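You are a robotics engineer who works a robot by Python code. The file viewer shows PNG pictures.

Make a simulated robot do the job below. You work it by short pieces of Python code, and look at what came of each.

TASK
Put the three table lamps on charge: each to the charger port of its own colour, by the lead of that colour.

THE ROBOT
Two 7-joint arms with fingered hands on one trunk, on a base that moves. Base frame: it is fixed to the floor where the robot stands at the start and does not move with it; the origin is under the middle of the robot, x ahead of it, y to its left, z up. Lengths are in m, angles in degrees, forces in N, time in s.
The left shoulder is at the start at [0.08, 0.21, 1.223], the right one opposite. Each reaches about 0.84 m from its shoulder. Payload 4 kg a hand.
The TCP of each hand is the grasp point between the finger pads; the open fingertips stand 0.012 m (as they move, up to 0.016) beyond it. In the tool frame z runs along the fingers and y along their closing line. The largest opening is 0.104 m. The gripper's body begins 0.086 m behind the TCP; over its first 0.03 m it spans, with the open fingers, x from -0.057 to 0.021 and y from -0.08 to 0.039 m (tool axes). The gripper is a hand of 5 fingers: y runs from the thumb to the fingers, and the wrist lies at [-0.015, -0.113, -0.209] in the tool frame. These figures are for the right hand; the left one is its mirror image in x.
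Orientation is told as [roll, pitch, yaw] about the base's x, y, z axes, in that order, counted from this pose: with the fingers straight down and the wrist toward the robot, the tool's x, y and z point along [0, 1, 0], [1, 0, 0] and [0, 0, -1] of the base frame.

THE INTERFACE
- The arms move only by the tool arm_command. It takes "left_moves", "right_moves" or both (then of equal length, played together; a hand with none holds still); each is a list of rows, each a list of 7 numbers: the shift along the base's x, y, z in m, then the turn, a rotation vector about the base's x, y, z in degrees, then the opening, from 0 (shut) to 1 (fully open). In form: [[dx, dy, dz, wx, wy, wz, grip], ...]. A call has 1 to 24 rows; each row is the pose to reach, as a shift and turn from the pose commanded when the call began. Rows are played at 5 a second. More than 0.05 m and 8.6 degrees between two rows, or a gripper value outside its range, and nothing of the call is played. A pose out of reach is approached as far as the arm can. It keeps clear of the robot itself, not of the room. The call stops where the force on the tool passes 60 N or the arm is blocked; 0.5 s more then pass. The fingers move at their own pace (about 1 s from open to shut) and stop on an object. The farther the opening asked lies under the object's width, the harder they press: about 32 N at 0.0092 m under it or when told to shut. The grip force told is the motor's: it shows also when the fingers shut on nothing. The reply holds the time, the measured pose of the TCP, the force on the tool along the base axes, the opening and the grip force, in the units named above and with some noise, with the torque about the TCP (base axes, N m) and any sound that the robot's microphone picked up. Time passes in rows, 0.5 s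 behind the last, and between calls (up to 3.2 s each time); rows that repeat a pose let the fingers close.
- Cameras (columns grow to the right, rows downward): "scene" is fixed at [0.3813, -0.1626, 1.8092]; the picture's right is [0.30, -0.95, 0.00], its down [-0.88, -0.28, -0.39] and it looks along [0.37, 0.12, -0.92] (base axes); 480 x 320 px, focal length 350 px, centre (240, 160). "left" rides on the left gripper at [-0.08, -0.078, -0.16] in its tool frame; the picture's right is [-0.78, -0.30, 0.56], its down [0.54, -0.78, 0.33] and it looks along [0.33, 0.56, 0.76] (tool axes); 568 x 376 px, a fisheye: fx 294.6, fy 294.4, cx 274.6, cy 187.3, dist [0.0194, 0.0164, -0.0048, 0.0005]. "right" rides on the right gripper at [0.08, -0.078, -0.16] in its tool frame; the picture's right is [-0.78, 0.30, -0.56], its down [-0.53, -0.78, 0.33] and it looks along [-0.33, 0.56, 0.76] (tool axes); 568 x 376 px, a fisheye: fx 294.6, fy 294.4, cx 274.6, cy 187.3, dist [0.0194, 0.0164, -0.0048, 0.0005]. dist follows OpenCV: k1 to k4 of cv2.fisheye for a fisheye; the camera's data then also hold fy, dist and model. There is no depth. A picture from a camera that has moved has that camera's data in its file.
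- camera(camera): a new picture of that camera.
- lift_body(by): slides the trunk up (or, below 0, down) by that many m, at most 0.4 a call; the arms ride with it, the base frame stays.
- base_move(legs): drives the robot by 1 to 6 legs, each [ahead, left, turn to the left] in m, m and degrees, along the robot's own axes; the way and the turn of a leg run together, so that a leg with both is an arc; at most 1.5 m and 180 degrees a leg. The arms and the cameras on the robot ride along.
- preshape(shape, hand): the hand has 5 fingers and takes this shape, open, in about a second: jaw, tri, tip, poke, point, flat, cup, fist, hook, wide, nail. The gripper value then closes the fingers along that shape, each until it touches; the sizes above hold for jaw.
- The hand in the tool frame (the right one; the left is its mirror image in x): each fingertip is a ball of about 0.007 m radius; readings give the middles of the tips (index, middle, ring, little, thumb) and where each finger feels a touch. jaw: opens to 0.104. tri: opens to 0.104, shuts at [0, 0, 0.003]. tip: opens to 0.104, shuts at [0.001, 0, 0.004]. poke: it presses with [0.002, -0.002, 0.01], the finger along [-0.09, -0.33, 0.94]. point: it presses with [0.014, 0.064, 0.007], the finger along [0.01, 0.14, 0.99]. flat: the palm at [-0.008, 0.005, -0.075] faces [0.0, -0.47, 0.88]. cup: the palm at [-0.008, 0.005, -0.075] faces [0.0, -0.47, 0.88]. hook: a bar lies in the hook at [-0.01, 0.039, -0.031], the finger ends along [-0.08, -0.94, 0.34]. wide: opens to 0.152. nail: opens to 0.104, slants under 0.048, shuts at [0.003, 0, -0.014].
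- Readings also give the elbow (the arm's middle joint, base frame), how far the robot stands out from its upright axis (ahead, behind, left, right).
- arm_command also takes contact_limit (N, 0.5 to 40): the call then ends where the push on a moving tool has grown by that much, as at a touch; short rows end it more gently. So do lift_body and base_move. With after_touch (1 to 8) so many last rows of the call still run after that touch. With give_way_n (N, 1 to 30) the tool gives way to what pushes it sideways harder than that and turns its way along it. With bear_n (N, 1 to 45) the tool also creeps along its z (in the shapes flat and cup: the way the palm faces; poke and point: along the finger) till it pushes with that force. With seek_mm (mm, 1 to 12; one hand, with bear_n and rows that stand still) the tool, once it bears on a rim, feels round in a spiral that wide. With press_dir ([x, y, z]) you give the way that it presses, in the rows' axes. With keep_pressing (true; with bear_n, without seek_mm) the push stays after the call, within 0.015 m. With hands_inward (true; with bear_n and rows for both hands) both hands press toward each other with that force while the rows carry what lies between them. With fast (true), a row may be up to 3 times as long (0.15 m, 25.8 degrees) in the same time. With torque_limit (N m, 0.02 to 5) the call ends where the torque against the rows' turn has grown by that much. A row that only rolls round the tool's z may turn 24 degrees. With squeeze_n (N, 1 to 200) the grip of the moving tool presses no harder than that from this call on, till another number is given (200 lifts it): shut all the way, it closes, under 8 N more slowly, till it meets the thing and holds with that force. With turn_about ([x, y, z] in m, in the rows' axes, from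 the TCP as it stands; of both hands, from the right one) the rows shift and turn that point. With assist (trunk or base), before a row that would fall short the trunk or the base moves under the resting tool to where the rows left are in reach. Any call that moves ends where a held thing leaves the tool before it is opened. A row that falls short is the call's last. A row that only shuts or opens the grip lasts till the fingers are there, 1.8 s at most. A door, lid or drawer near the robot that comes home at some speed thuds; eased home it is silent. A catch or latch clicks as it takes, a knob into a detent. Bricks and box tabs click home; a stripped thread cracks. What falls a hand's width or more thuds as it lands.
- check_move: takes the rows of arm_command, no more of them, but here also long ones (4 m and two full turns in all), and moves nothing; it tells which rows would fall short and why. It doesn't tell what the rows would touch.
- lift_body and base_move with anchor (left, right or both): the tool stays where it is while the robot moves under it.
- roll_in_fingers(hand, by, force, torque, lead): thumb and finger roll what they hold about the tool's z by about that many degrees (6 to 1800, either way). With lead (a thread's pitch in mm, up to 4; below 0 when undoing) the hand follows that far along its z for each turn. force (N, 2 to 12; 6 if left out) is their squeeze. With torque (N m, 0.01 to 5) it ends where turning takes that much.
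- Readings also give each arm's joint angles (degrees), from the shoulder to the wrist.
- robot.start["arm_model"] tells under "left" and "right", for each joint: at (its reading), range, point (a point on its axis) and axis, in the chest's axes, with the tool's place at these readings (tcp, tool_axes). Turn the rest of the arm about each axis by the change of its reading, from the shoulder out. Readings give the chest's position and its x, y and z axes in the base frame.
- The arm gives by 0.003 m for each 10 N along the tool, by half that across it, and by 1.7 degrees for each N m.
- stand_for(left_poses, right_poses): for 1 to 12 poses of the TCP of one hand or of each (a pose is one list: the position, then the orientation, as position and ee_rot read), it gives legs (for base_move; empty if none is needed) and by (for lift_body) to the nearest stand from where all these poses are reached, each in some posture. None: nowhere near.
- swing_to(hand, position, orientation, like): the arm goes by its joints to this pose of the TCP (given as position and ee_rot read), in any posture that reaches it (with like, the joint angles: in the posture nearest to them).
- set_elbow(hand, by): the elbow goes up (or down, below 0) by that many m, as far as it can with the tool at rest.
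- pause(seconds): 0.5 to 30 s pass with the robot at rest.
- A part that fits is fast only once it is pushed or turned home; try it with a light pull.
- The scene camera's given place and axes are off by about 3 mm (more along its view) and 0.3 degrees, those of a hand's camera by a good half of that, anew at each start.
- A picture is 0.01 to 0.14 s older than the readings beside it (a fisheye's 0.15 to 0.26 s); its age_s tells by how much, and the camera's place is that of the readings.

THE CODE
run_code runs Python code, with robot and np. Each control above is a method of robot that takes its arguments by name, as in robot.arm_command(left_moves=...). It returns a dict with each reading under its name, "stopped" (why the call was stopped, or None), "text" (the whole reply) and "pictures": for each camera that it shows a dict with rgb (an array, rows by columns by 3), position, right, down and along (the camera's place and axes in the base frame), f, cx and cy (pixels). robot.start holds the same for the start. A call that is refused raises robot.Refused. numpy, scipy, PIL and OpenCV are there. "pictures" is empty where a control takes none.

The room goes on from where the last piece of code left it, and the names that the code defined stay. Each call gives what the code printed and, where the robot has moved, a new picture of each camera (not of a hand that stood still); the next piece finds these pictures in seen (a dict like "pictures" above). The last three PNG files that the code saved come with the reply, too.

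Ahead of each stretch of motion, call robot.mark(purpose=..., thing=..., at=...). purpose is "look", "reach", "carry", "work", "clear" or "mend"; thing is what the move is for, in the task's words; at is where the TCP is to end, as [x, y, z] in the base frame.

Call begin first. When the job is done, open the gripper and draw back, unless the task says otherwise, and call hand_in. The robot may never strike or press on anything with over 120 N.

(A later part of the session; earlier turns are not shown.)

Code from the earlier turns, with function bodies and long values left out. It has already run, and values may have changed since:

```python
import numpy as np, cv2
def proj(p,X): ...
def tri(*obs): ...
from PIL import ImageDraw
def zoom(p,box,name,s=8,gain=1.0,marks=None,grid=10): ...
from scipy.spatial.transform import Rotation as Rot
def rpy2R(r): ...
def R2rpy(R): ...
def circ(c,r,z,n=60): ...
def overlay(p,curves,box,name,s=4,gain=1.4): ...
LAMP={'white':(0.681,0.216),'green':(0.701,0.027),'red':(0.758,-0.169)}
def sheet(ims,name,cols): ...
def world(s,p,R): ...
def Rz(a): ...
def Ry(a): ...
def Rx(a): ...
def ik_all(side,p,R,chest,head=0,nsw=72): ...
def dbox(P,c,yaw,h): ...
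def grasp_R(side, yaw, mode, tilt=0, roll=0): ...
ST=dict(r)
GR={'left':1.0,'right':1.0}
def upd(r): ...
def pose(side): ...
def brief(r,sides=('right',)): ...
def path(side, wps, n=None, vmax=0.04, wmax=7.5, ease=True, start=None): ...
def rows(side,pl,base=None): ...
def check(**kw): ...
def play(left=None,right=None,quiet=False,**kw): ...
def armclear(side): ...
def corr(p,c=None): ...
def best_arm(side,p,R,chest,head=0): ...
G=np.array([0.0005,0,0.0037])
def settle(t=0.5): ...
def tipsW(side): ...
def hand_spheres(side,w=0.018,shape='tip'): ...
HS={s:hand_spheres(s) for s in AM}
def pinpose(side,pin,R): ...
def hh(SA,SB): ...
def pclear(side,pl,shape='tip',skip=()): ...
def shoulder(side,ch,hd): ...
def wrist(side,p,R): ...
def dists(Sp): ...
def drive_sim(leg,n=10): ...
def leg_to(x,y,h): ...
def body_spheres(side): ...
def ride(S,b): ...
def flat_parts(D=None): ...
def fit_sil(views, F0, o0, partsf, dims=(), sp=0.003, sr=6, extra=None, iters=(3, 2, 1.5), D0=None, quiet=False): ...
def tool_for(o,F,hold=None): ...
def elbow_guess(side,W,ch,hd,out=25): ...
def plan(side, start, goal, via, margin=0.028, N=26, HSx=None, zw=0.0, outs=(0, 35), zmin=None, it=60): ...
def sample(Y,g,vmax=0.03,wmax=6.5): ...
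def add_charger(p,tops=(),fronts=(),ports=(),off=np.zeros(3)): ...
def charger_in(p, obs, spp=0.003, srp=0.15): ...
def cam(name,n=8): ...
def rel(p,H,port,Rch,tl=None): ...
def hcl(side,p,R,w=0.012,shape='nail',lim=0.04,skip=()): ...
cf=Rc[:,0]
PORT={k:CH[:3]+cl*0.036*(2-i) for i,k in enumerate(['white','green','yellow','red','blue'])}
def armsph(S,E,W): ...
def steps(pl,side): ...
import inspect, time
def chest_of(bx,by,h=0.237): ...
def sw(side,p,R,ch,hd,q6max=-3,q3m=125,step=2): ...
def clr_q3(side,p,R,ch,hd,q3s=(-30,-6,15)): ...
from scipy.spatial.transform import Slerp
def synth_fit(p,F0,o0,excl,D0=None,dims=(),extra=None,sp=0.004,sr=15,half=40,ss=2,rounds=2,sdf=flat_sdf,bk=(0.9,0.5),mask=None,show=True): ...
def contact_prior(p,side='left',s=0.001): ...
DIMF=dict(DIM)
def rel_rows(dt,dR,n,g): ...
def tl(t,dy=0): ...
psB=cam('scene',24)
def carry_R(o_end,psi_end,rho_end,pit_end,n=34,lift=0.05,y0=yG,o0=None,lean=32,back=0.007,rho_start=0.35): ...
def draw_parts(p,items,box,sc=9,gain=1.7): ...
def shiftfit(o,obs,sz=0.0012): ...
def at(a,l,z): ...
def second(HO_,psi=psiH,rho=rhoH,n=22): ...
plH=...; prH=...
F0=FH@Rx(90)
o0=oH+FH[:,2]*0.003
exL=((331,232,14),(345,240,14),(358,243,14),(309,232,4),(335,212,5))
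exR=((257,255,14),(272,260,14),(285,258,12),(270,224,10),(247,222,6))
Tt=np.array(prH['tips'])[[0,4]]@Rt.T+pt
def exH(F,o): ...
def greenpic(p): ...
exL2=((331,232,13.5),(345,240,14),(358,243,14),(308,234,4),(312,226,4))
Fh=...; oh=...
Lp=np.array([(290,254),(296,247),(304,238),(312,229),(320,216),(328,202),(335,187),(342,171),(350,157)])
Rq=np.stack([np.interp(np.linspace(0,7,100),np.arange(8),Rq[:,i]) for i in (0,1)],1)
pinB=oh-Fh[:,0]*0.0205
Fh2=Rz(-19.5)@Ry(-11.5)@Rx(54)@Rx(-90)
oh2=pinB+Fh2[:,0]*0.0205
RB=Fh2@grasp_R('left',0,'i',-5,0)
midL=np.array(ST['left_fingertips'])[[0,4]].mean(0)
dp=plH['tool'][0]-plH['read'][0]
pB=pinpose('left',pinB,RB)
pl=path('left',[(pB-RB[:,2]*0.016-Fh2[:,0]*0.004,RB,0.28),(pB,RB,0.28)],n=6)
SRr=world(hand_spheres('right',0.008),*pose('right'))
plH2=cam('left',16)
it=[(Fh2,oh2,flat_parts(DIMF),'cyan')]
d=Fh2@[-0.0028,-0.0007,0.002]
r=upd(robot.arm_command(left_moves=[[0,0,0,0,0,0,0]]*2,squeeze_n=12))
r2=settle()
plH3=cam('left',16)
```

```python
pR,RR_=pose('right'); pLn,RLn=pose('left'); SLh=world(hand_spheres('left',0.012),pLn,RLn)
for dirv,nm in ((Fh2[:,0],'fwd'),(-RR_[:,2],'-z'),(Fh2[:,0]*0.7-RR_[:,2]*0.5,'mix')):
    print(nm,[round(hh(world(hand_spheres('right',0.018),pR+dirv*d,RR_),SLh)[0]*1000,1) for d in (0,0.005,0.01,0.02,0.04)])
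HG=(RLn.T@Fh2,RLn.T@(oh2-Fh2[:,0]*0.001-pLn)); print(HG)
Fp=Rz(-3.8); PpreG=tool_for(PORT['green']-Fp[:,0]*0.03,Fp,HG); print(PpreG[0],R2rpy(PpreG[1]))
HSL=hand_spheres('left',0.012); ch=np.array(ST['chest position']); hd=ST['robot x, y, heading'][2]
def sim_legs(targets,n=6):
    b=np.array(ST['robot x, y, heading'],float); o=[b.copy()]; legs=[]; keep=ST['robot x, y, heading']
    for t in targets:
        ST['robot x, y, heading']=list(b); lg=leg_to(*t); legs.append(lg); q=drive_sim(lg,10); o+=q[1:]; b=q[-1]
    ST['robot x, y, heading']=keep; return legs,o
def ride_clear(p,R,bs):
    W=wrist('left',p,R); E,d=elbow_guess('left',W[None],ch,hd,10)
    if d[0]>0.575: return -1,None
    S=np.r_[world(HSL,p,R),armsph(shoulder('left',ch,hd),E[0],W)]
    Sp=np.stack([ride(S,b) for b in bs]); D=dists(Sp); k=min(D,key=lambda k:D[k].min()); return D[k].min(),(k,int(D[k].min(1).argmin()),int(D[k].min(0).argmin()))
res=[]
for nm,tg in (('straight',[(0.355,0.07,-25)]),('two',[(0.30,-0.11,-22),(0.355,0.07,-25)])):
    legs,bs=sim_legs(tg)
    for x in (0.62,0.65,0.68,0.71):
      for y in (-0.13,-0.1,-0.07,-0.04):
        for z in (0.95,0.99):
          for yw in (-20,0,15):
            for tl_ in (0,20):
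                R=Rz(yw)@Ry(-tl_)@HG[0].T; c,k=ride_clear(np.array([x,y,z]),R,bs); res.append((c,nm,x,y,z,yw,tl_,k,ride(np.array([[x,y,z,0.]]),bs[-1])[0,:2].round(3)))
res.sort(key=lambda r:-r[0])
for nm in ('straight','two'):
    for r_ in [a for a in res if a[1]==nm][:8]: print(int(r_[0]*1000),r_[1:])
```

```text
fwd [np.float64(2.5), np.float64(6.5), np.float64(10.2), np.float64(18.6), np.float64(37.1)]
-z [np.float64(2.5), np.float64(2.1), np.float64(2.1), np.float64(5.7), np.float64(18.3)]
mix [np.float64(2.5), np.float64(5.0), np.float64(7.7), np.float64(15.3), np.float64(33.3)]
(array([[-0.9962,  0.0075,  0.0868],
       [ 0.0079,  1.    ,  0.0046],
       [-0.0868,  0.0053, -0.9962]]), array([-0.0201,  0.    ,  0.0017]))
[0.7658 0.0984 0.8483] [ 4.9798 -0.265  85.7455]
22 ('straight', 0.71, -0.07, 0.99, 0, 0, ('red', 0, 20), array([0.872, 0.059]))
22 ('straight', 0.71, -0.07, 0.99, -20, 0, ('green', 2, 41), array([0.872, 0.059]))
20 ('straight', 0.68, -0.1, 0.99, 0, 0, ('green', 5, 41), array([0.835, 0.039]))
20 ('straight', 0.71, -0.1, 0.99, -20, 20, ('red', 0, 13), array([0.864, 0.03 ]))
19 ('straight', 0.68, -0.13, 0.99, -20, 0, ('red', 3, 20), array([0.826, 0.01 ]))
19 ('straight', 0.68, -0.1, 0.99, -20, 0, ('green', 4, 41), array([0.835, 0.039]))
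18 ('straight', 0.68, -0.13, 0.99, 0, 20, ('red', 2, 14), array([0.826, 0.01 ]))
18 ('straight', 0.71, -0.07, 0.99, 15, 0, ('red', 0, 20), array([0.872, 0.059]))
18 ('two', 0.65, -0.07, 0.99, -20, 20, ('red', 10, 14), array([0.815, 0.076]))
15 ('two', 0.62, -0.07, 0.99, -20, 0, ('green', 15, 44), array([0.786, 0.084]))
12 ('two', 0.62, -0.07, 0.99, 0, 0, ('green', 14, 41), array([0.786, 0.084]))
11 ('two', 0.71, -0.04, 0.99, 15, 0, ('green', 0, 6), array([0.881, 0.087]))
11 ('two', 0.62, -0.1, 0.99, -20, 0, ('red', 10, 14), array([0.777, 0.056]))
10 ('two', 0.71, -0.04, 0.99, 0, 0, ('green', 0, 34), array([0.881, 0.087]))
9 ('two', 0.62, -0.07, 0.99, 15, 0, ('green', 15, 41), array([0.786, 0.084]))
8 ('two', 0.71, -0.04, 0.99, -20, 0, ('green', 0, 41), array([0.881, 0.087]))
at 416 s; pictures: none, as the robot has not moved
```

```python
legs,bs=sim_legs([(0.355,0.07,-25)])
res=[]
for x in (0.66,0.70,0.73):
  for y in (-0.07,-0.05,-0.03):
    for z in (0.95,0.98):
      for yw in (-45,-30,-15):
        for tl_ in (0,15):
            p_=np.array([x,y,z]); R=Rz(yw)@Ry(-tl_)@HG[0].T; D=dists(world(HSL,p_,R)); hc=min(v.min() for v in D.values())
            if hc<0.02: continue
            c=[clr_q3('left',p_,R,chest_of(b[0],b[1]),b[2],(-20,)) for b in bs[::3]+[bs[-1]]]
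            if any(a is None for a in c): continue
            res.append((min(hc*1000,np.min(c)),int(hc*1000),x,y,z,yw,tl_,[a[0] for a in c]))
res.sort(key=lambda r:-r[0])
for a in res[:14]: print(a)
```

```text
(np.float64(31.828382847084793), 31, 0.73, -0.07, 0.98, -45, 0, [97, 97, 97, 75, 68])
(np.float64(28.605663778585953), 28, 0.7, -0.07, 0.98, -30, 0, [100, 100, 100, 79, 79])
(np.float64(26.975795074106315), 26, 0.66, -0.07, 0.98, -15, 0, [110, 110, 104, 101, 100])
(np.float64(26.934516237217625), 26, 0.66, -0.07, 0.98, -30, 0, [131, 131, 125, 106, 101])
(np.float64(26.28545281260694), 26, 0.7, -0.07, 0.98, -45, 0, [120, 120, 116, 85, 76])
(np.float64(25.44441242054582), 25, 0.66, -0.07, 0.98, -45, 0, [152, 152, 136, 99, 89])
(np.float64(25.084363883464196), 25, 0.66, -0.07, 0.98, -15, 15, [149, 149, 135, 118, 113])
(np.float64(24.597674559017648), 24, 0.7, -0.07, 0.98, -15, 0, [82, 82, 82, 82, 82])
(np.float64(24.034403353975126), 24, 0.66, -0.07, 0.95, -15, 15, [134, 134, 129, 92, 83])
(np.float64(23.902320422075114), 23, 0.73, -0.07, 0.98, -15, 15, [92, 92, 92, 75, 69])
(np.float64(23.485244703288387), 23, 0.73, -0.05, 0.98, -45, 0, [101, 101, 100, 73, 66])
(np.float64(23.366942082248148), 23, 0.7, -0.07, 0.98, -15, 15, [115, 115, 114, 84, 80])
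(np.float64(22.967539766859286), 22, 0.73, -0.07, 0.98, -30, 15, [111, 111, 109, 79, 72])
(np.float64(22.646495777314374), 22, 0.73, -0.07, 0.98, -30, 0, [80, 80, 80, 72, 67])
at 416 s; pictures: none, as the robot has not moved
```

```python
pR,RR_=pose('right'); pLn,RLn=pose('left')
Rpark=rpy2R([0,10,15]); N=22
mid=Slerp([0,1],Rot.from_matrix([RR_,Rpark]))
wr=[(pR+Fh2[:,0]*0.018-RR_[:,2]*0.006,RR_,0.18),(pR+Fh2[:,0]*0.035+[0,-0.05,0.02],mid(0.08).as_matrix(),0.2),([0.54,-0.44,0.98],mid(0.5).as_matrix(),0.2),([0.49,-0.55,1.0],Rpark,0.2)]
plr=path('right',wr,start=(pR,RR_,0.18),n=N)
RLv=Rz(-8)@HG[0].T; pLv=np.array([0.505,-0.275,0.95]); k0=9
pll=[(pLn,RLn,0)]*k0+path('left',[(pLv,RLv,0)],n=N-k0)
steps(plr,'right'); steps(pll,'left'); pclear('right',plr); pclear('left',pll)
print([int(1000*hh(world(hand_spheres('right',0.018),a[0],a[1]),world(HSL,b[0],b[1]))[0]) for a,b in zip(plr,pll)])
print(robot.check_move(right_moves=rows('right',plr),left_moves=rows('left',pll))['text'][:600])
for s,P in (('right',plr[-1]),('left',pll[-1])):
    Q,E,_=ik_all(s,P[0],P[1],ch,hd,nsw=24); m=(Q[:,1]>-40)&(Q[:,1]<45)&(Q[:,5]<0)
    print('   ',s,' '.join('[%d,%d,%d|%d,%d,%d]'%(a[0],a[1],a[2],a[4],a[5],a[6]) for a in Q[m][np.argsort(Q[m][:,0])]))
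for P,s in ((pll[-1],'left'),(plr[-1],'right')):
    S=world(HS[s],P[0],P[1]); print(s,[int(min(v.min() for v in dists(ride(S,b)).values())*1000) for b in bs],ride(S[:1],bs[-1]).round(3))
```

```text
right 22 max step 0.024 6.7
left 22 max step 0.003 4.0
right 22 91:table 99:table 107:table 113:table 117:table 122:table 125:table 129:table 133:table 139:table 145:table 153:table 162:table 170:table 179:table 187:table 194:table 201:table 208:table 214:table 220:table 225:table
left 22 87:table 87:table 87:table 87:table 87:table 87:table 87:table 87:table 87:table 89:table 91:table 93:table 95:table 98:table 101:table 104:table 107:table 110:table 112:table 114:table 116:table 118:table
[16, 27, 44, 57, 69, 80, 92, 103, 107, 98, 91, 86, 84, 84, 68, 53, 42, 36, 35, 39, 46, 56]
right hand would fall short: row 3, 4, 5, 6, 7, 8, 9, 10 (row 3: joint 1 at its end (1 is at the shoulder); short by 0.008 m and 1.0 degrees; another posture of the arm reaches the last pose; with assist the robot looks for a place from which the rows are in reach)
left fingertips at the last pose, as now bent (base frame): [[0.506, -0.264, 0.947], [0.5, -0.278, 1.009], [0.484, -0.279, 1.017], [0.472, -0.277, 1.023], [0.501, -0.289, 0.948]]
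right fingertips at the last pose, as now bent (base frame): [[0.498, -0.546, 0.995], [0.501, -0.555, 1.059], [0.503, -0.572, 1.065], [0.506, -0.583, 1.07]
    right [-76,17,126|11,-88,-75] [-59,27,120|2,-90,-86] [-50,-30,60|40,-66,-31] [-48,38,119|-6,-89,-98] [-36,-20,56|34,-74,-42] [-5,-11,35|27,-80,-52] [63,-9,-23|20,-85,-63] [103,-17,-53|11,-88,-75]
    left [-89,38,68|-63,-101,126] [-83,33,50|-49,-107,130] [-72,28,27|-34,-111,135] [-58,26,1|-18,-114,142] [-32,32,-47|14,-115,157] [-26,38,-66|30,-112,164] [-23,44,-81|46,-108,169] [90,-38,-111|-63,-101,126] [96,-33,-129|-49,-107,130]
left [118, 117, 117, 117, 117, 117, 112, 101, 84, 62, 41] [[ 0.624 -0.065  0.947  0.007]]
right [225, 212, 199, 189, 180, 173, 168, 165, 165, 165, 165] [[ 0.539 -0.337  0.994  0.007]]
at 416 s; pictures: scene
```

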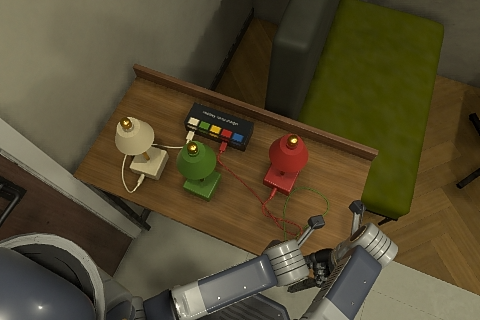

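```python
Wn=wrist('right',pR,RR_); print(Wn,shoulder('right',ch,hd))
def byW(W,R,side='right'): return np.array(W)-(wrist(side,np.zeros(3),R))
Rpark=rpy2R([0,10,15]); mid=Slerp([0,1],Rot.from_matrix([RR_,Rpark])); M=lambda u:mid(u).as_matrix()
RLv=Rz(-10)@Ry(-14)@HG[0].T; pLv=np.array([0.51,-0.275,0.935]); N=24; k0=13
pll=[(pLn,RLn,0)]*k0+path('left',[(pLv,RLv,0)],n=N-k0)
for W1,W2,W3 in (([0.585,-0.385,1.165],[0.49,-0.48,1.19],[0.40,-0.58,1.19]),([0.57,-0.38,1.17],[0.46,-0.48,1.2],[0.38,-0.58,1.19])):
    wr=[(pR+Fh2[:,0]*0.016+[0,0,0.004],M(0.02),0.18),(byW(W1,M(0.25)),M(0.25),0.2),(byW(W2,M(0.6)),M(0.6),0.2),(byW(W3,Rpark),Rpark,0.2)]
    plr=path('right',wr,start=(pR,RR_,0.18),n=N); print([a[0].round(3).tolist() for a in wr]); steps(plr,'right')
    print([int(1000*hh(world(hand_spheres('right',0.018),a[0],a[1]),world(HSL,b[0],b[1]))[0]) for a,b in zip(plr,pll)])
    t=robot.check_move(right_moves=rows('right',plr),left_moves=rows('left',pll))['text']; print(t[:300])
    if t.startswith('every'): break
pclear('right',plr)
S=world(HS['left'],pLv,RLv); print([int(min(v.min() for v in dists(ride(S,b)).values())*1000) for b in bs])
```

```text
[ 0.5542 -0.3655  1.1475] [ 0.2583 -0.4233  1.46  ]
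[[0.533, -0.28, 0.937], [0.562, -0.324, 0.936], [0.505, -0.447, 0.954], [0.469, -0.546, 0.964]]
right 24 max step 0.025 5.9
[14, 19, 25, 31, 36, 42, 47, 53, 61, 59, 60, 68, 81, 88, 95, 92, 83, 73, 63, 54, 47, 44, 43, 44]
every row is in reach
left fingertips at the last pose, as now bent (base frame): [[0.512, -0.264, 0.932], [0.491, -0.276, 0.992], [0.473, -0.275, 0.996], [0.461, -0.273, 0.999], [0.506, -0.289, 0.933]]
right fingertips at the last pose, as now bent (base frame): [[0.477, -0.542, 0.959], [0.48, -0.5
right 24 92:table 92:table 92:table 92:table 92:table 92:table 92:table 93:table 95:table 99:table 103:table 110:table 120:table 129:table 138:table 147:table 156:table 164:table 171:table 178:table 184:table 189:table 194:table 198:table
[102, 102, 102, 102, 102, 102, 102, 102, 85, 63, 42]
at 416 s; pictures: scene
```

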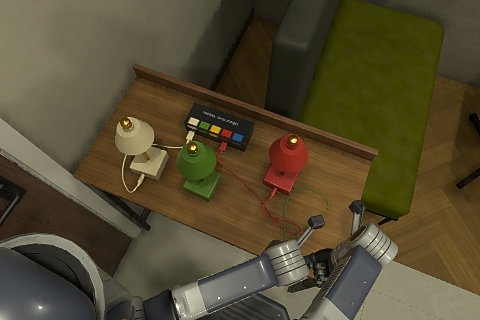

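```python
robot.mark(purpose='clear',thing='green lead, flat plug (hand-over)',at=plr[-1][0].round(3).tolist())
r=upd(robot.arm_command(right_moves=[[0,0,0,0,0,0,0.17]])); GR['right']=0.17; print(r['stopped'],r['right_width'],r['left_width'],r.get('left_touch'),r.get('right_touch'))
if r['left_width']>0.007:
    r=play(right=plr,left=pll); r2=settle(); plG=cam('left',16); plG['tips']=r2['left_fingertips']
    pt,Rt=plG['tool']; it=[(Rt@HG[0],pt+Rt@HG[1],flat_parts(DIMF),'cyan')]
    sheet([draw_parts(plG,it,(245,190,330,275),8),zoom(plG,(245,190,330,275),None,8,1.6)],'a.png',2)
```

```text
None 0.0172 0.0105 [[-0.0002, 0.0082, 0.0043], None, None, None, [-0.0003, -0.009, 0.003]] None
stopped: None t 423.7
  left [0.5084, -0.2756, 0.935] [-9.1, -0.3, 79.8] F [0.8, 0.2, -0.1] T [0.02, 0.01, -0.01] w 0.0104 gf 11.9 
   q [-37.8, 25.2, -43.5, 58.9, -1.5, -111.8, 164.1] E [0.4068, -0.0832, 1.1814]
  right [0.4705, -0.5461, 0.9636] [0.5, 10.1, 15.0] F [-0.2, 0.7, 0.5] T [-0.01, 0.03, 0.0] w 0.0189 gf 0.0 
   q [71.4, -15.5, -24.3, 103.4, 19.5, -81.2, -73.1] E [0.2333, -0.3296, 1.1778]
  # left_touch: [[-0.0011, 0.0079, 0.004], -, -, -, [-0.0011, -0.0079, 0.0029]]
  # left joints allow a turn about the tool's z of: [320.0, -20.0]
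  # right joints allow a turn about the tool's z of: [70.0, -190.0]
at 424 s; pictures: scene, right, left, a.png
```

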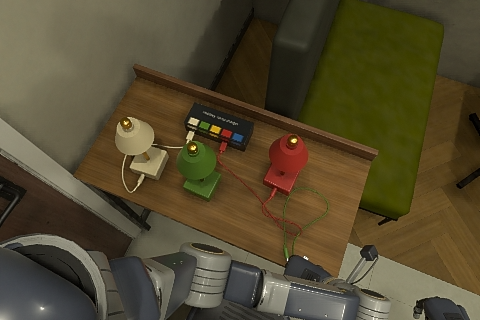

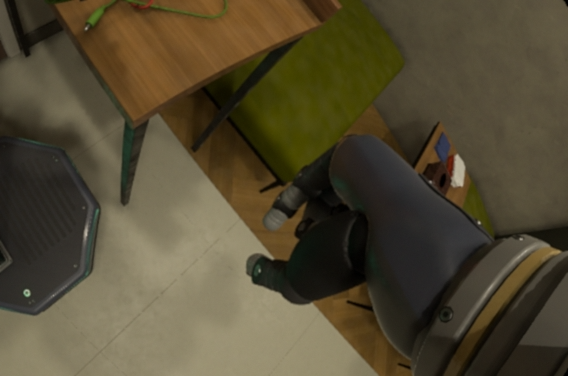

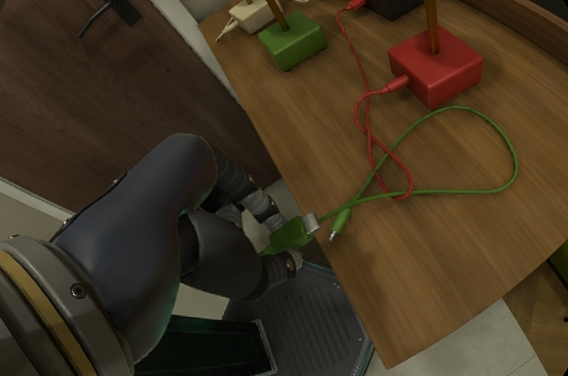

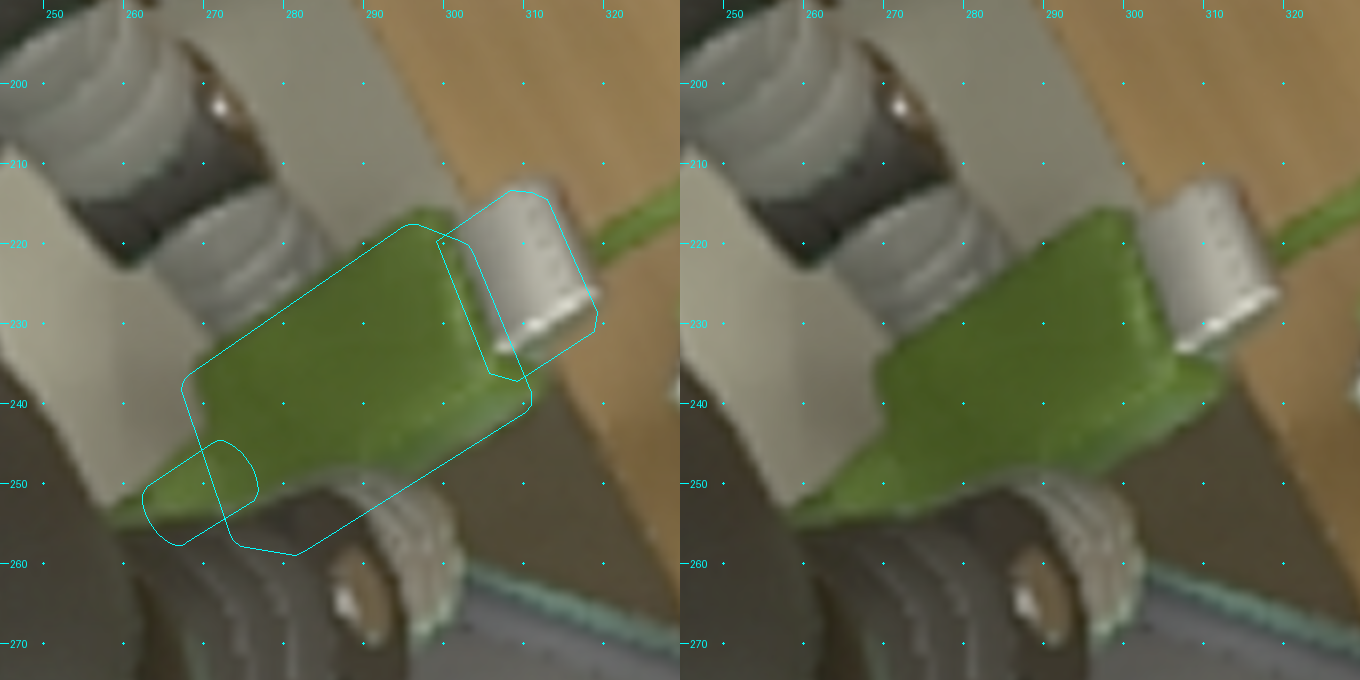

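```python
leg=leg_to(0.357,0.072,-25); SR=body_spheres('right'); SLh=body_spheres('left')
print([int(min(v.min() for v in dists(ride(np.r_[SR,SLh],b)).values())*1000) for b in drive_sim(leg,10)])
robot.mark(purpose='carry',thing='green lead, flat plug',at=[0.62,-0.075,0.935])
r=upd(robot.base_move(legs=[leg])); brief(r,('left','right')); print(r['robot x, y, heading'],r['chest position']); armclear('left'); armclear('right')
r2=settle(); plG2=cam('left',16); plG2['tips']=r2['left_fingertips']; print(r2['left_mean force'],r2['left_touch'])
pt,Rt=plG2['tool']
def thumbG(u,v): return v<np.interp(u,[255,270,283,290,297,304,305],[253,253,247.5,247,248.5,256,300])
F2,o2,D2,im=synth_fit(plG2,Rt@HG[0],pt+Rt@HG[1]+Rt@HG[0]@[0.0012,0.0005,0],((265,250,8),),D0=DIMF,mask=thumbG,extra=contact_prior(plG2,s=0.001),sp=0.002,sr=8,rounds=2)
HG2=(Rt.T@F2,Rt.T@(o2-pt)); print(HG2,Rot.from_matrix(HG[0].T@HG2[0]).as_rotvec(degrees=True),((tipsW('left')[[0,4]]-o2)@F2*1000).round(1).tolist()); sheet(im,'a.png',3)
```

```text
[102, 102, 102, 102, 102, 102, 102, 102, 85, 63, 41]
stopped: None t 427.0
  left [0.6204, -0.0781, 0.936] [-9.1, -0.3, 63.5] F [-0.3, 0.0, -0.5] T [-0.01, -0.01, -0.01] w 0.0106 gf 11.6 
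   q [-37.8, 25.2, -43.5, 58.9, -1.5, -111.8, 164.1] E [0.5756, 0.1346, 1.1814]
  right [0.5079, -0.3285, 0.9653] [0.1, 10.1, -1.3] F [-0.7, -0.1, 0.8] T [-0.02, 0.01, 0.01] w 0.0189 gf 0.1 
   q [71.4, -15.8, -24.2, 103.6, 19.4, -80.8, -73.3] E [0.3399, -0.0513, 1.1755]
  # left_touch: [[-0.0002, 0.0079, 0.0045], -, -, -, [-0.0015, -0.008, 0.0033]]
[0.3519, 0.0733, -24.5] [0.3563, 0.0695, 1.4582]
left arm {}
left hand {'green': 40}
right arm {}
right hand {}
[-0.13, 0.32, 0.17] [[0.0003, 0.0082, 0.0033], None, None, None, [-0.0022, -0.0091, 0.0034]]
d [ 0.4  0.6  0.4  2.3  1.6  2.  -2.1 -2.6] sd [0.1 0.1 0.2 1.  0.7 0.4 0.8 1.9] cost 93.3 {}
(array([[-0.9973,  0.0459,  0.0577],
       [ 0.0439,  0.9984, -0.0348],
       [-0.0592, -0.0322, -0.9977]]), array([-0.0217,  0.0012,  0.0012])) [2.3025 1.6097 2.04  ] [[-19.0, 11.9, -2.0], [-18.9, -15.7, 0.3]]
at 427 s; pictures: scene, right, left, a.png
```

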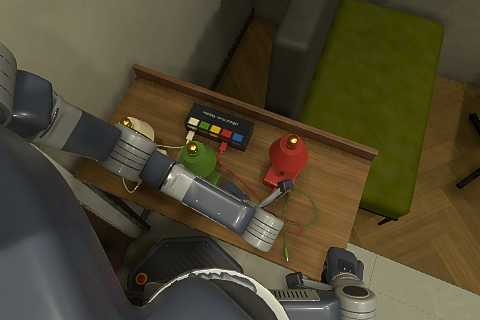

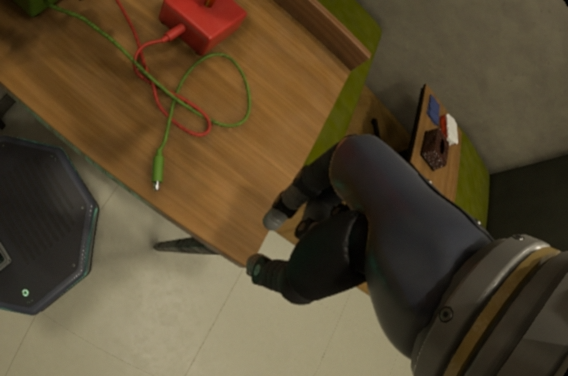

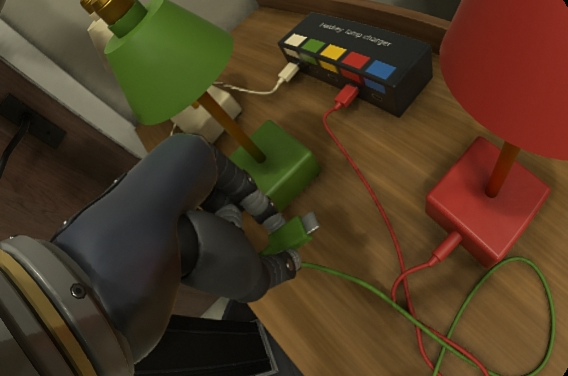

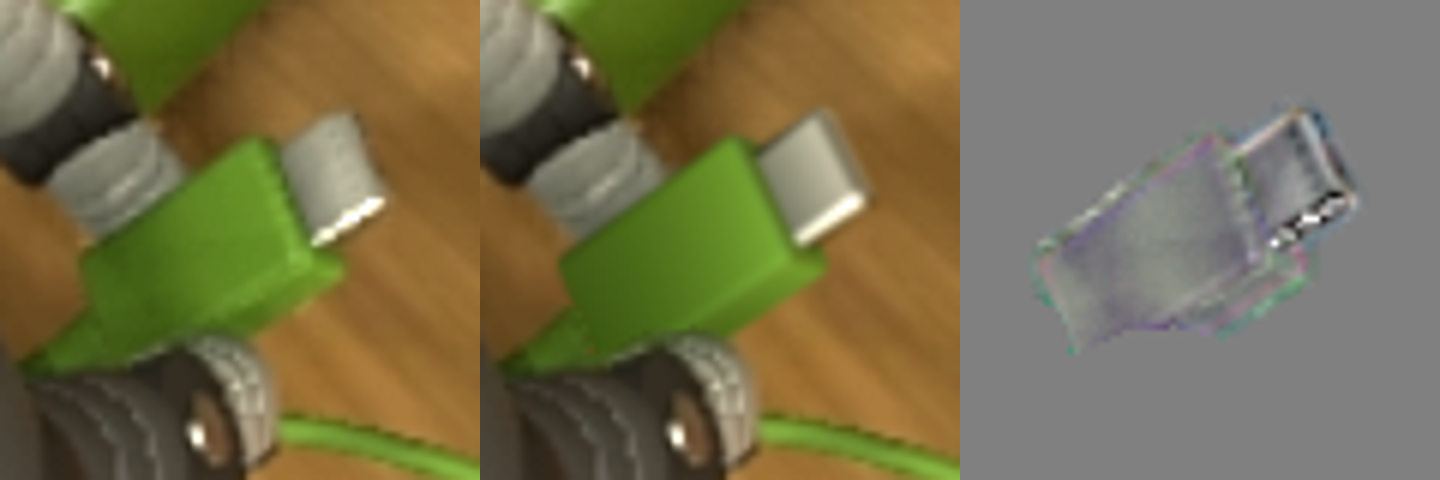

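```python
ch=np.array(ST['chest position']); hd=ST['robot x, y, heading'][2]
PpreG=tool_for(PORT['green']-Fp[:,0]*0.026,Fp,HG2); P0G=tool_for(PORT['green']-Fp[:,0]*0.003,Fp,HG2); print(PpreG[0],R2rpy(PpreG[1]),hcl('left',*PpreG,0.012,'tip'),hcl('left',*P0G,0.012,'tip'))
def dplug(S,k,depth=0.0033): return dbox(S[:,:3],PORT[k]-cf*(depth+0.0135),-3.9,np.array([0.0135,0.0082,0.00465]))-S[:,3]
S=world(HSL,*P0G); d=dplug(S,'white'); print('white plug',np.argsort(d)[:3],(np.sort(d)[:3]*1000).round(1),'red',dplug(S,'red').min().round(4))
print(sw('left',*PpreG,ch,hd)); print(sw('left',*P0G,ch,hd))
Rv=lambda yw,t:Rz(yw)@Ry(-t)@HG2[0].T
goal=(PpreG[0]+[0.003,-0.003,0.035],PpreG[1])
Y=plan('left',pose('left'),goal,[(np.array([0.68,-0.075,0.98]),Rv(-40,5)),(np.array([0.76,-0.04,0.99]),Rv(-35,0)),(np.array([0.79,0.05,0.97]),Rv(-15,0))],margin=0.03,HSx=HSL,outs=(0,25),zw=0.02)
plg=sample(Y,0,vmax=0.03); plg+=path('left',[(*PpreG,0)],start=plg[-1],n=3); pclear('left',plg); steps(plg,'left')
print([clr_q3('left',a[0],a[1],ch,hd,(-45,-20)) for a in plg]); print([(a[0].round(3).tolist(),R2rpy(a[1]).round().tolist()) for a in plg[::2]])
check(left=plg)
```

```text
[0.7681 0.0981 0.8473] [ 3.3108  1.995  83.6799] {'green': 0, 'green_base': 36, 'charger': 27, 'table': 15} {'green': 22, 'charger': 5, 'table': 15}
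white plug [3 2 1] [-0.5 -0.5  2.2] red 0.0358
-123:24/3 -116:24/6 -108:24/8 -101:22/12 -92:17/15 -83:13/19 -73:8/21 -59:1/21 -42:-6/21 -21:-14/22 4:-22/23 29:-29/26 49:-31/28 65:-28/32 77:-21/35 87:-13/39 96:-5/44 104:2/42 111:10/35 118:16/28
-121:44/8 -114:44/10 -106:44/12 -98:40/15 -89:35/18 -79:29/22 -68:23/23 -55:16/22 -40:8/23 -21:0/23 0:-8/25 20:-15/27 39:-20/29 55:-20/32 68:-15/36 79:-8/39 89:0/43 98:8/45 106:16/40 114:24/32 121:32/25
left 16 41:green 35:green 31:green 29:green 29:green 31:green 33:green 32:green 29:green 33:green 26:green 17:green 7:green 5:green 2:green 0:green
left 16 max step 0.033 4.0
[[77, 95], [73, 89], [76, 83], [86, 88], [80, 80], [62, 62], [53, 53], [54, 48], [52, 39], [42, 28], [29, 18], [18, 10], [6, 0], [2, -6], [-2, -12], [-5, -15]]
[([0.635, -0.082, 0.948], [-7.0, -1.0, 64.0]), ([0.671, -0.08, 0.97], [-2.0, -1.0, 66.0]), ([0.722, -0.061, 0.986], [5.0, -1.0, 68.0]), ([0.77, -0.018, 0.974], [11.0, 1.0, 72.0]), ([0.788, 0.03, 0.938], [11.0, 2.0, 77.0]), ([0.784, 0.067, 0.906], [8.0, 2.0, 81.0]), ([0.771, 0.095, 0.882], [3.0, 2.0, 84.0]), ([0.769, 0.097, 0.858], [3.0, 2.0, 84.0])]
every row is in reach
left fingertips at the last pose, as now bent (base frame): [[0.769, 0.112, 0.842], [0.763, 0.099, 0.906], [0.746, 0.099, 0.913], [0.735, 0.1, 0.92], [0.767, 0.085, 0.844]]
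at 427 s; pictures: scene
```

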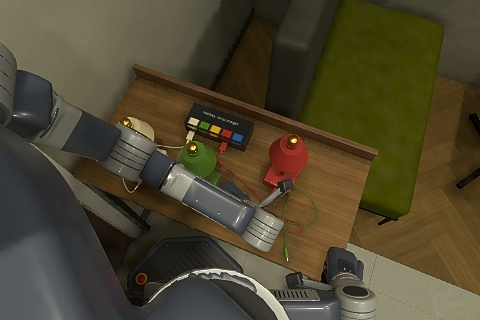

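```python
def lamp_curves(c):
    return [circ(c,0.05,1.0),circ(c,0.028,1.06),circ(c,0.012,1.095),circ(c,0.005,0.864),circ(c,0.005,0.93)]
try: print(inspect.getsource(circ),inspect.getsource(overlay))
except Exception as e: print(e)
for z in (0.98,1.0,1.02,1.04,1.06,1.08,1.1):
    print(z,round(0.1-float(dists(np.array([[0.669+0.1,0.0435,z,0.]]))['green'][0]),4),end='; ')
def drawc(p,curves,box,sc=4,gain=1.4):
    im=zoom(p,box,None,sc,gain,grid=20); d=ImageDraw.Draw(im); pc=corr(p)
    for c in curves:
        V=proj(pc,np.array(c)); d.line([((a-box[0]+.5)*sc-.5,(b-box[1]+.5)*sc-.5) for a,b in V],fill='cyan')
    return im
c=LAMP['green']
sheet([drawc(plG2,lamp_curves(c),(70,0,340,220),3),drawc(plH if False else psB,lamp_curves(c),(160,125,241,191),10)],'a.png',2)
```

```text
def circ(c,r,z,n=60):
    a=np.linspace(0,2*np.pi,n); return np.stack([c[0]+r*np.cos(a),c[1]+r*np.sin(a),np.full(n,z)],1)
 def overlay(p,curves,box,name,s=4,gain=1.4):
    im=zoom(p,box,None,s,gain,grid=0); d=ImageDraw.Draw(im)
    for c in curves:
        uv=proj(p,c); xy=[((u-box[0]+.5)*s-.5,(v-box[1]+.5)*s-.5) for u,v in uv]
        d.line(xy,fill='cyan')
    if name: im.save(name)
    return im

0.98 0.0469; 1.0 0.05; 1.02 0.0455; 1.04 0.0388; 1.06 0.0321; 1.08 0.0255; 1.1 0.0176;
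at 427 s; pictures: a.png
```

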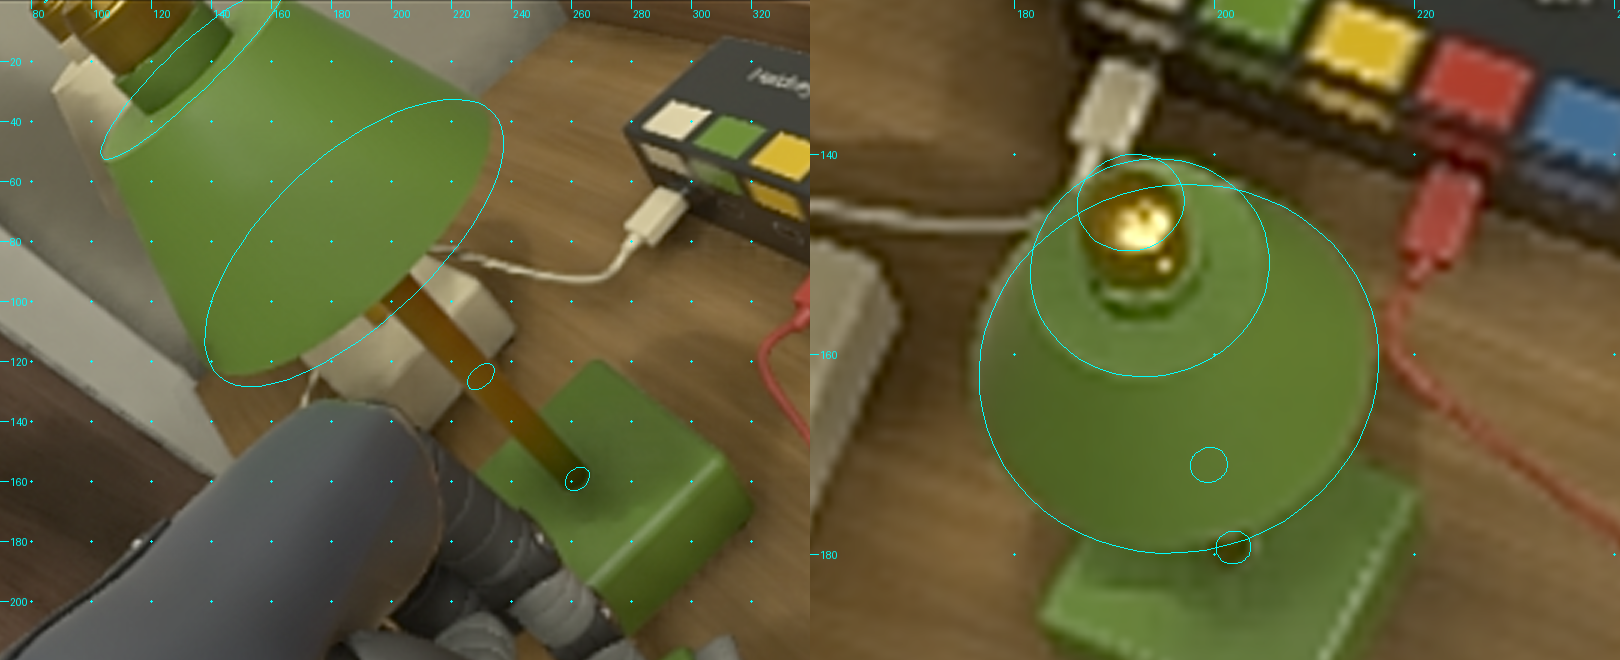

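```python
Rf=lambda yw,t:Rz(yw)@Ry(-t)@HG2[0].T
goal=(np.array([0.785,0.085,0.915]),Rf(-5,-10))
Y=plan('left',pose('left'),goal,[(np.array([0.68,-0.075,0.98]),Rv(-30,5)),(np.array([0.76,-0.04,0.99]),Rv(-20,-3)),(np.array([0.79,0.04,0.96]),Rv(-10,-8))],margin=0.03,HSx=HSL,outs=(20,40),zw=0.02)
plg=sample(Y,0,vmax=0.028); pclear('left',plg); steps(plg,'left')
print([clr_q3('left',a[0],a[1],ch,hd,(-45,-20)) for a in plg]); print([(a[0].round(3).tolist(),R2rpy(a[1]).round().tolist()) for a in plg[::2]])
t=robot.check_move(left_moves=rows('left',plg))['text']; print(t[:200])
```

```text
left 13 40:green 35:green 30:green 29:green 29:red 29:green 30:green 31:green 30:green 30:green 34:green 40:green 38:charger
left 13 max step 0.03 4.3
[[78, 96], [74, 90], [73, 83], [83, 86], [87, 86], [68, 68], [55, 55], [53, 52], [59, 48], [59, 44], [54, 40], [50, 37], [46, 35]]
[([0.633, -0.081, 0.946], [-7.0, -1.0, 64.0]), ([0.666, -0.08, 0.967], [-3.0, -1.0, 65.0]), ([0.712, -0.066, 0.985], [4.0, -1.0, 68.0]), ([0.757, -0.028, 0.981], [11.0, -0.0, 72.0]), ([0.78, 0.018, 0.957], [14.0, 1.0, 76.0]), ([0.787, 0.055, 0.933], [15.0, 2.0, 80.0]), ([0.785, 0.085, 0.915], [13.0, 2.0, 83.0])]
every row is in reach
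left fingertips at the last pose, as now bent (base frame): [[0.785, 0.098, 0.91], [0.79, 0.085, 0.974], [0.775, 0.086, 0.984], [0.765, 0.086, 0.992], [0.783, 0.072, 0.912]]
at 427 s; pictures: scene
```

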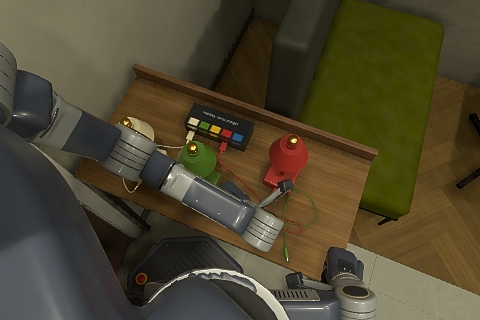

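```python
robot.mark(purpose='carry',thing='green lead, flat plug',at=goal[0].round(3).tolist())
r=play(left=plg,contact_limit=4); armclear('left'); r2=settle(); plG3=cam('left',16); plG3['tips']=r2['left_fingertips']; print(r2['left_mean force'],r2['left_touch'])
prG3=cam('right',12)
sheet([zoom(plG2,(245,190,330,275),None,7,1.6),zoom(plG3,(245,190,330,275),None,7,1.6)],'a.png',2); zoom(prG3,(60,0,300,210),None,5,1.5,grid=20).save('b.png')
```

```text
stopped: None t 440.2
  left [0.7843, 0.0858, 0.9132] [12.9, 2.3, 82.9] F [0.2, 0.2, -0.3] T [0.0, -0.02, 0.03] w 0.0092 gf 12.1 
   q [-26.8, 20.8, 16.5, 57.6, -30.6, -104.9, 114.7] E [0.5652, 0.1577, 1.1715]
  # left_touch: [[-0.0002, 0.0081, 0.0035], -, -, -, [-0.0005, -0.0094, 0.0029]]
  # left joints allow a turn about the tool's z of: [270.0, -70.0]
left arm {'green': 30}
left hand {'green': 42, 'charger': 37}
[-0.16, 0.12, 0.48] [[-0.0007, 0.0075, 0.0041], None, None, None, [-0.0002, -0.0092, 0.003]]
at 441 s; pictures: scene, left, a.png, b.png
```

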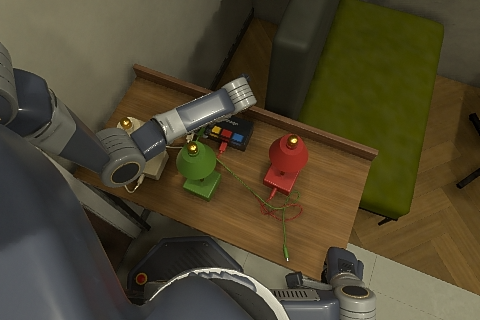

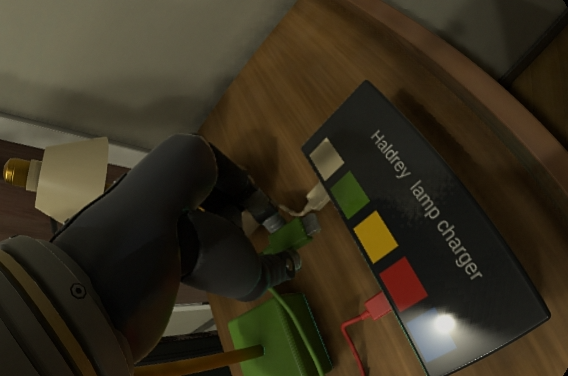

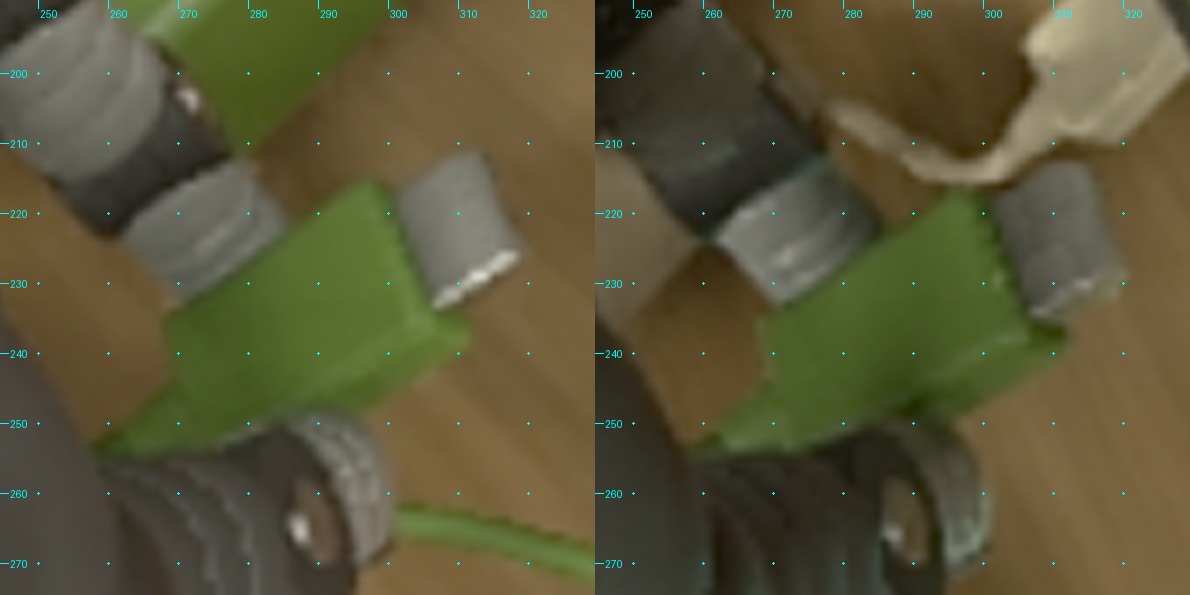

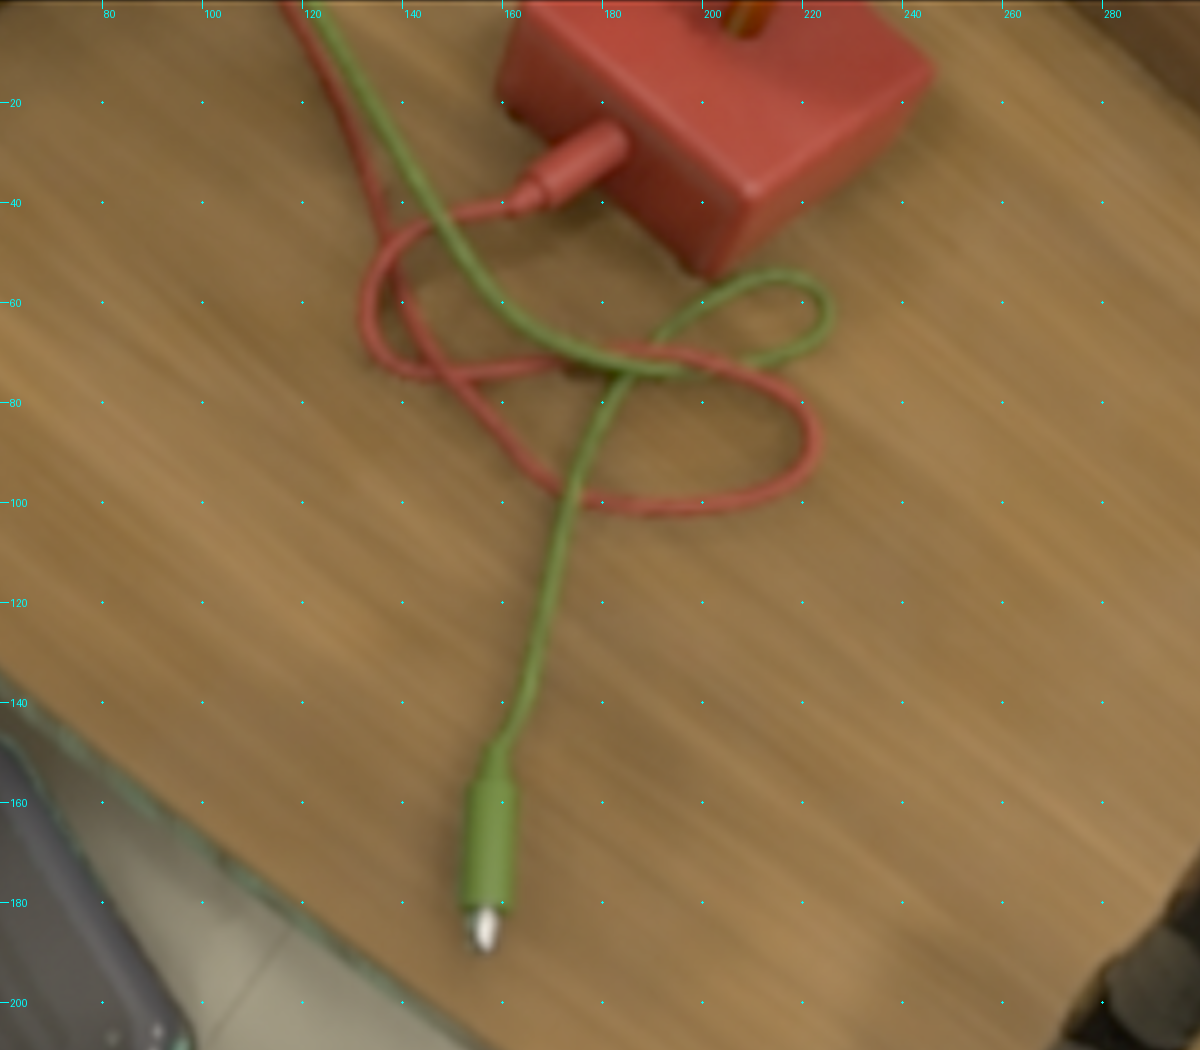

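```python
p=plG3; pt,Rt=p['tool']
F2,o2,D2,im=synth_fit(p,Rt@HG2[0]@Rz(-2),pt+Rt@HG2[1]+Rt@HG2[0]@[0.0003,-0.0008,0],((265,250,8),(300,211,6)),D0=DIMF,mask=thumbG,extra=contact_prior(p,s=0.001),sp=0.001,sr=5,rounds=2)
HG3=(Rt.T@F2,Rt.T@(o2-pt)); print(HG3,Rot.from_matrix(HG2[0].T@HG3[0]).as_rotvec(degrees=True),((tipsW('left')[[0,4]]-o2)@F2*1000).round(1).tolist()); sheet(im,'a.png',3)
ob=add_charger(p,('white','green','yellow','red')); Pn,Rch=charger_in(p,ob); e=rel(p,HG3,Pn['green'],Rch)
Pa=tool_for(PORT['green']-Fp[:,0]*0.013,Fp,HG3); Pb=tool_for(PORT['green']-Fp[:,0]*0.003,Fp,HG3)
for nm,P in (('now',pose('left')),('pre',Pa),('in',Pb)):
    Q,E,c,lim=best_arm('left',*P,ch,hd); m=(Q[:,5]<0)&(Q[:,1]>-12)&(np.abs(Q[:,2])<125); i=np.where(m)[0]; i=i[np.argsort(Q[i,2])][::2]
    print(nm,R2rpy(P[1]).round(0),hcl('left',*P,0.012,'tip'),' '.join('%d:%d/%d(%.3f)'%(Q[j,2],c[j]*1000,lim[j],E[j,2]) for j in i))
```

```text
d [-0.1 -0.2  0.6  0.7 -0.6  1.  -1.2 -2.5] sd [0.1 0.1 0.2 1.5 0.8 0.4 1.1 2.3] cost 112.9 {}
(array([[-0.9972,  0.0297,  0.068 ],
       [ 0.0265,  0.9985, -0.0478],
       [-0.0693, -0.0459, -0.9965]]), array([-0.0218,  0.0002,  0.0006])) [ 0.7237 -0.6161 -0.9745] [[-21.2, 13.5, -3.5], [-23.5, -12.4, -0.6]]
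charger shift [ 1.4  -1.13  0.17 -0.05 -0.01  0.04] sd [0.16 0.21 0.38 0.14 0.15 0.1 ]
tip rel port (ahead,left,up) [ -0.23 -13.29  61.74] axis [-178.6    3.4   14.1]
now [13.  2. 83.] {'charger': 37} -124:96/14(1.327) -117:96/15(1.307) -110:96/17(1.286) -102:95/18(1.265) -94:88/14(1.245) -85:78/11(1.226) -75:61/9(1.210) -64:49/7(1.196) -50:45/7(1.184) -34:40/7(1.177) -14:31/8(1.172) 6:24/9(1.172) 26:20/12(1.174) 44:21/15(1.181) 59:26/18(1.191) 71:33/22(1.204) 81:43/27(1.219) 90:53/31(1.237) 99:64/36(1.257) 107:74/39(1.277) 114:83/32(1.298) 122:90/24(1.319)
pre [ 4.  3. 85.] {'green': 15, 'charger': 15, 'table': 14} -122:38/6(1.277) -115:38/8(1.260) -108:38/11(1.244) -100:35/14(1.228) -91:31/17(1.213) -82:26/21(1.199) -71:20/22(1.188) -58:14/22(1.178) -42:5/22(1.171) -22:-2/23(1.167) 0:-9/24(1.166) 22:-16/26(1.167) 42:-20/29(1.171) 58:-20/32(1.178) 71:-16/35(1.188) 82:-10/39(1.199) 91:-3/43(1.213) 100:5/46(1.228) 107:13/39(1.244) 115:21/31(1.260) 122:29/24(1.277)
in [ 4.  3. 85.] {'green': 25, 'charger': 5, 'table': 14} -122:47/8(1.278) -114:47/10(1.262) -106:47/12(1.246) -98:44/15(1.230) -90:39/18(1.215) -80:33/22(1.202) -69:27/23(1.190) -56:21/23(1.181) -41:12/23(1.174) -22:4/23(1.169) -1:-4/25(1.168) 19:-12/27(1.169) 38:-17/29(1.173) 54:-18/32(1.180) 67:-15/35(1.189) 78:-8/39(1.200) 88:0/43(1.213) 97:9/45(1.227) 105:17/41(1.243) 113:25/33(1.259) 121:33/25(1.275)
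at 441 s; pictures: a.png
```

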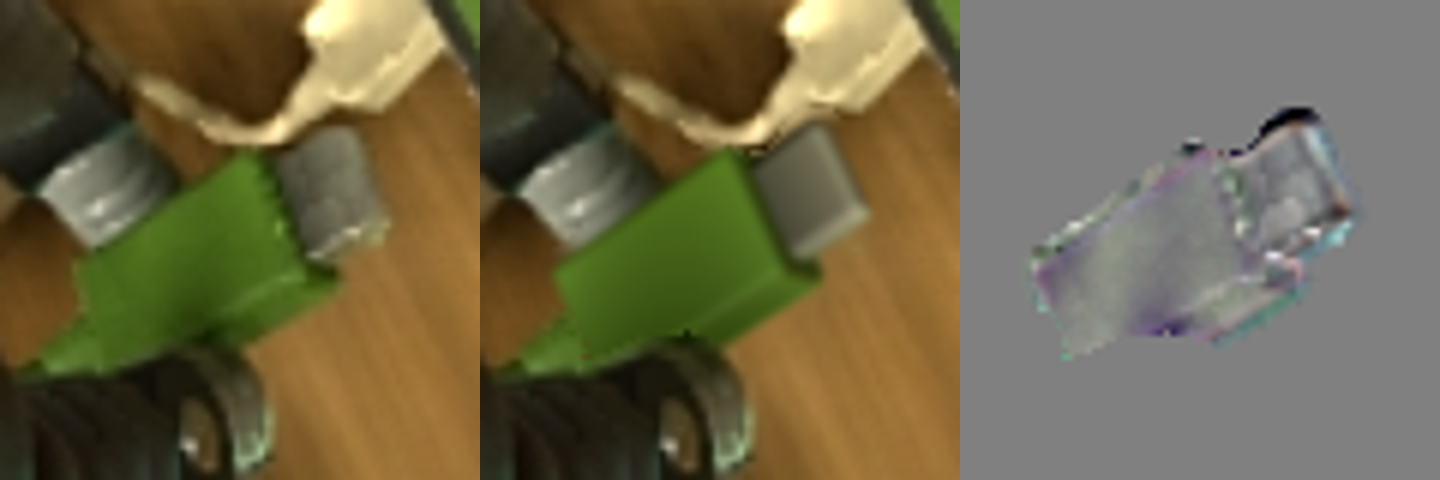

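```python
r=upd(robot.set_elbow(hand='left',by=-0.01)); brief(r,('left',)); armclear('left')
```

```text
stopped: None t 441.1
  left [0.7845, 0.0853, 0.9133] [12.9, 2.3, 82.9] F [0.0, -0.7, -0.3] T [-0.01, 0.02, 0.01] w 0.0092 gf 12.5 
   q [-26.8, 20.9, 16.5, 57.6, -30.6, -104.9, 114.7] E [0.5652, 0.1577, 1.1715]
  # left_touch: [[-0.001, 0.0078, 0.0037], -, -, -, [0.0004, -0.0087, 0.0027]]
left arm {'green': 30}
left hand {'green': 42, 'charger': 37}
at 441 s; pictures: scene
```

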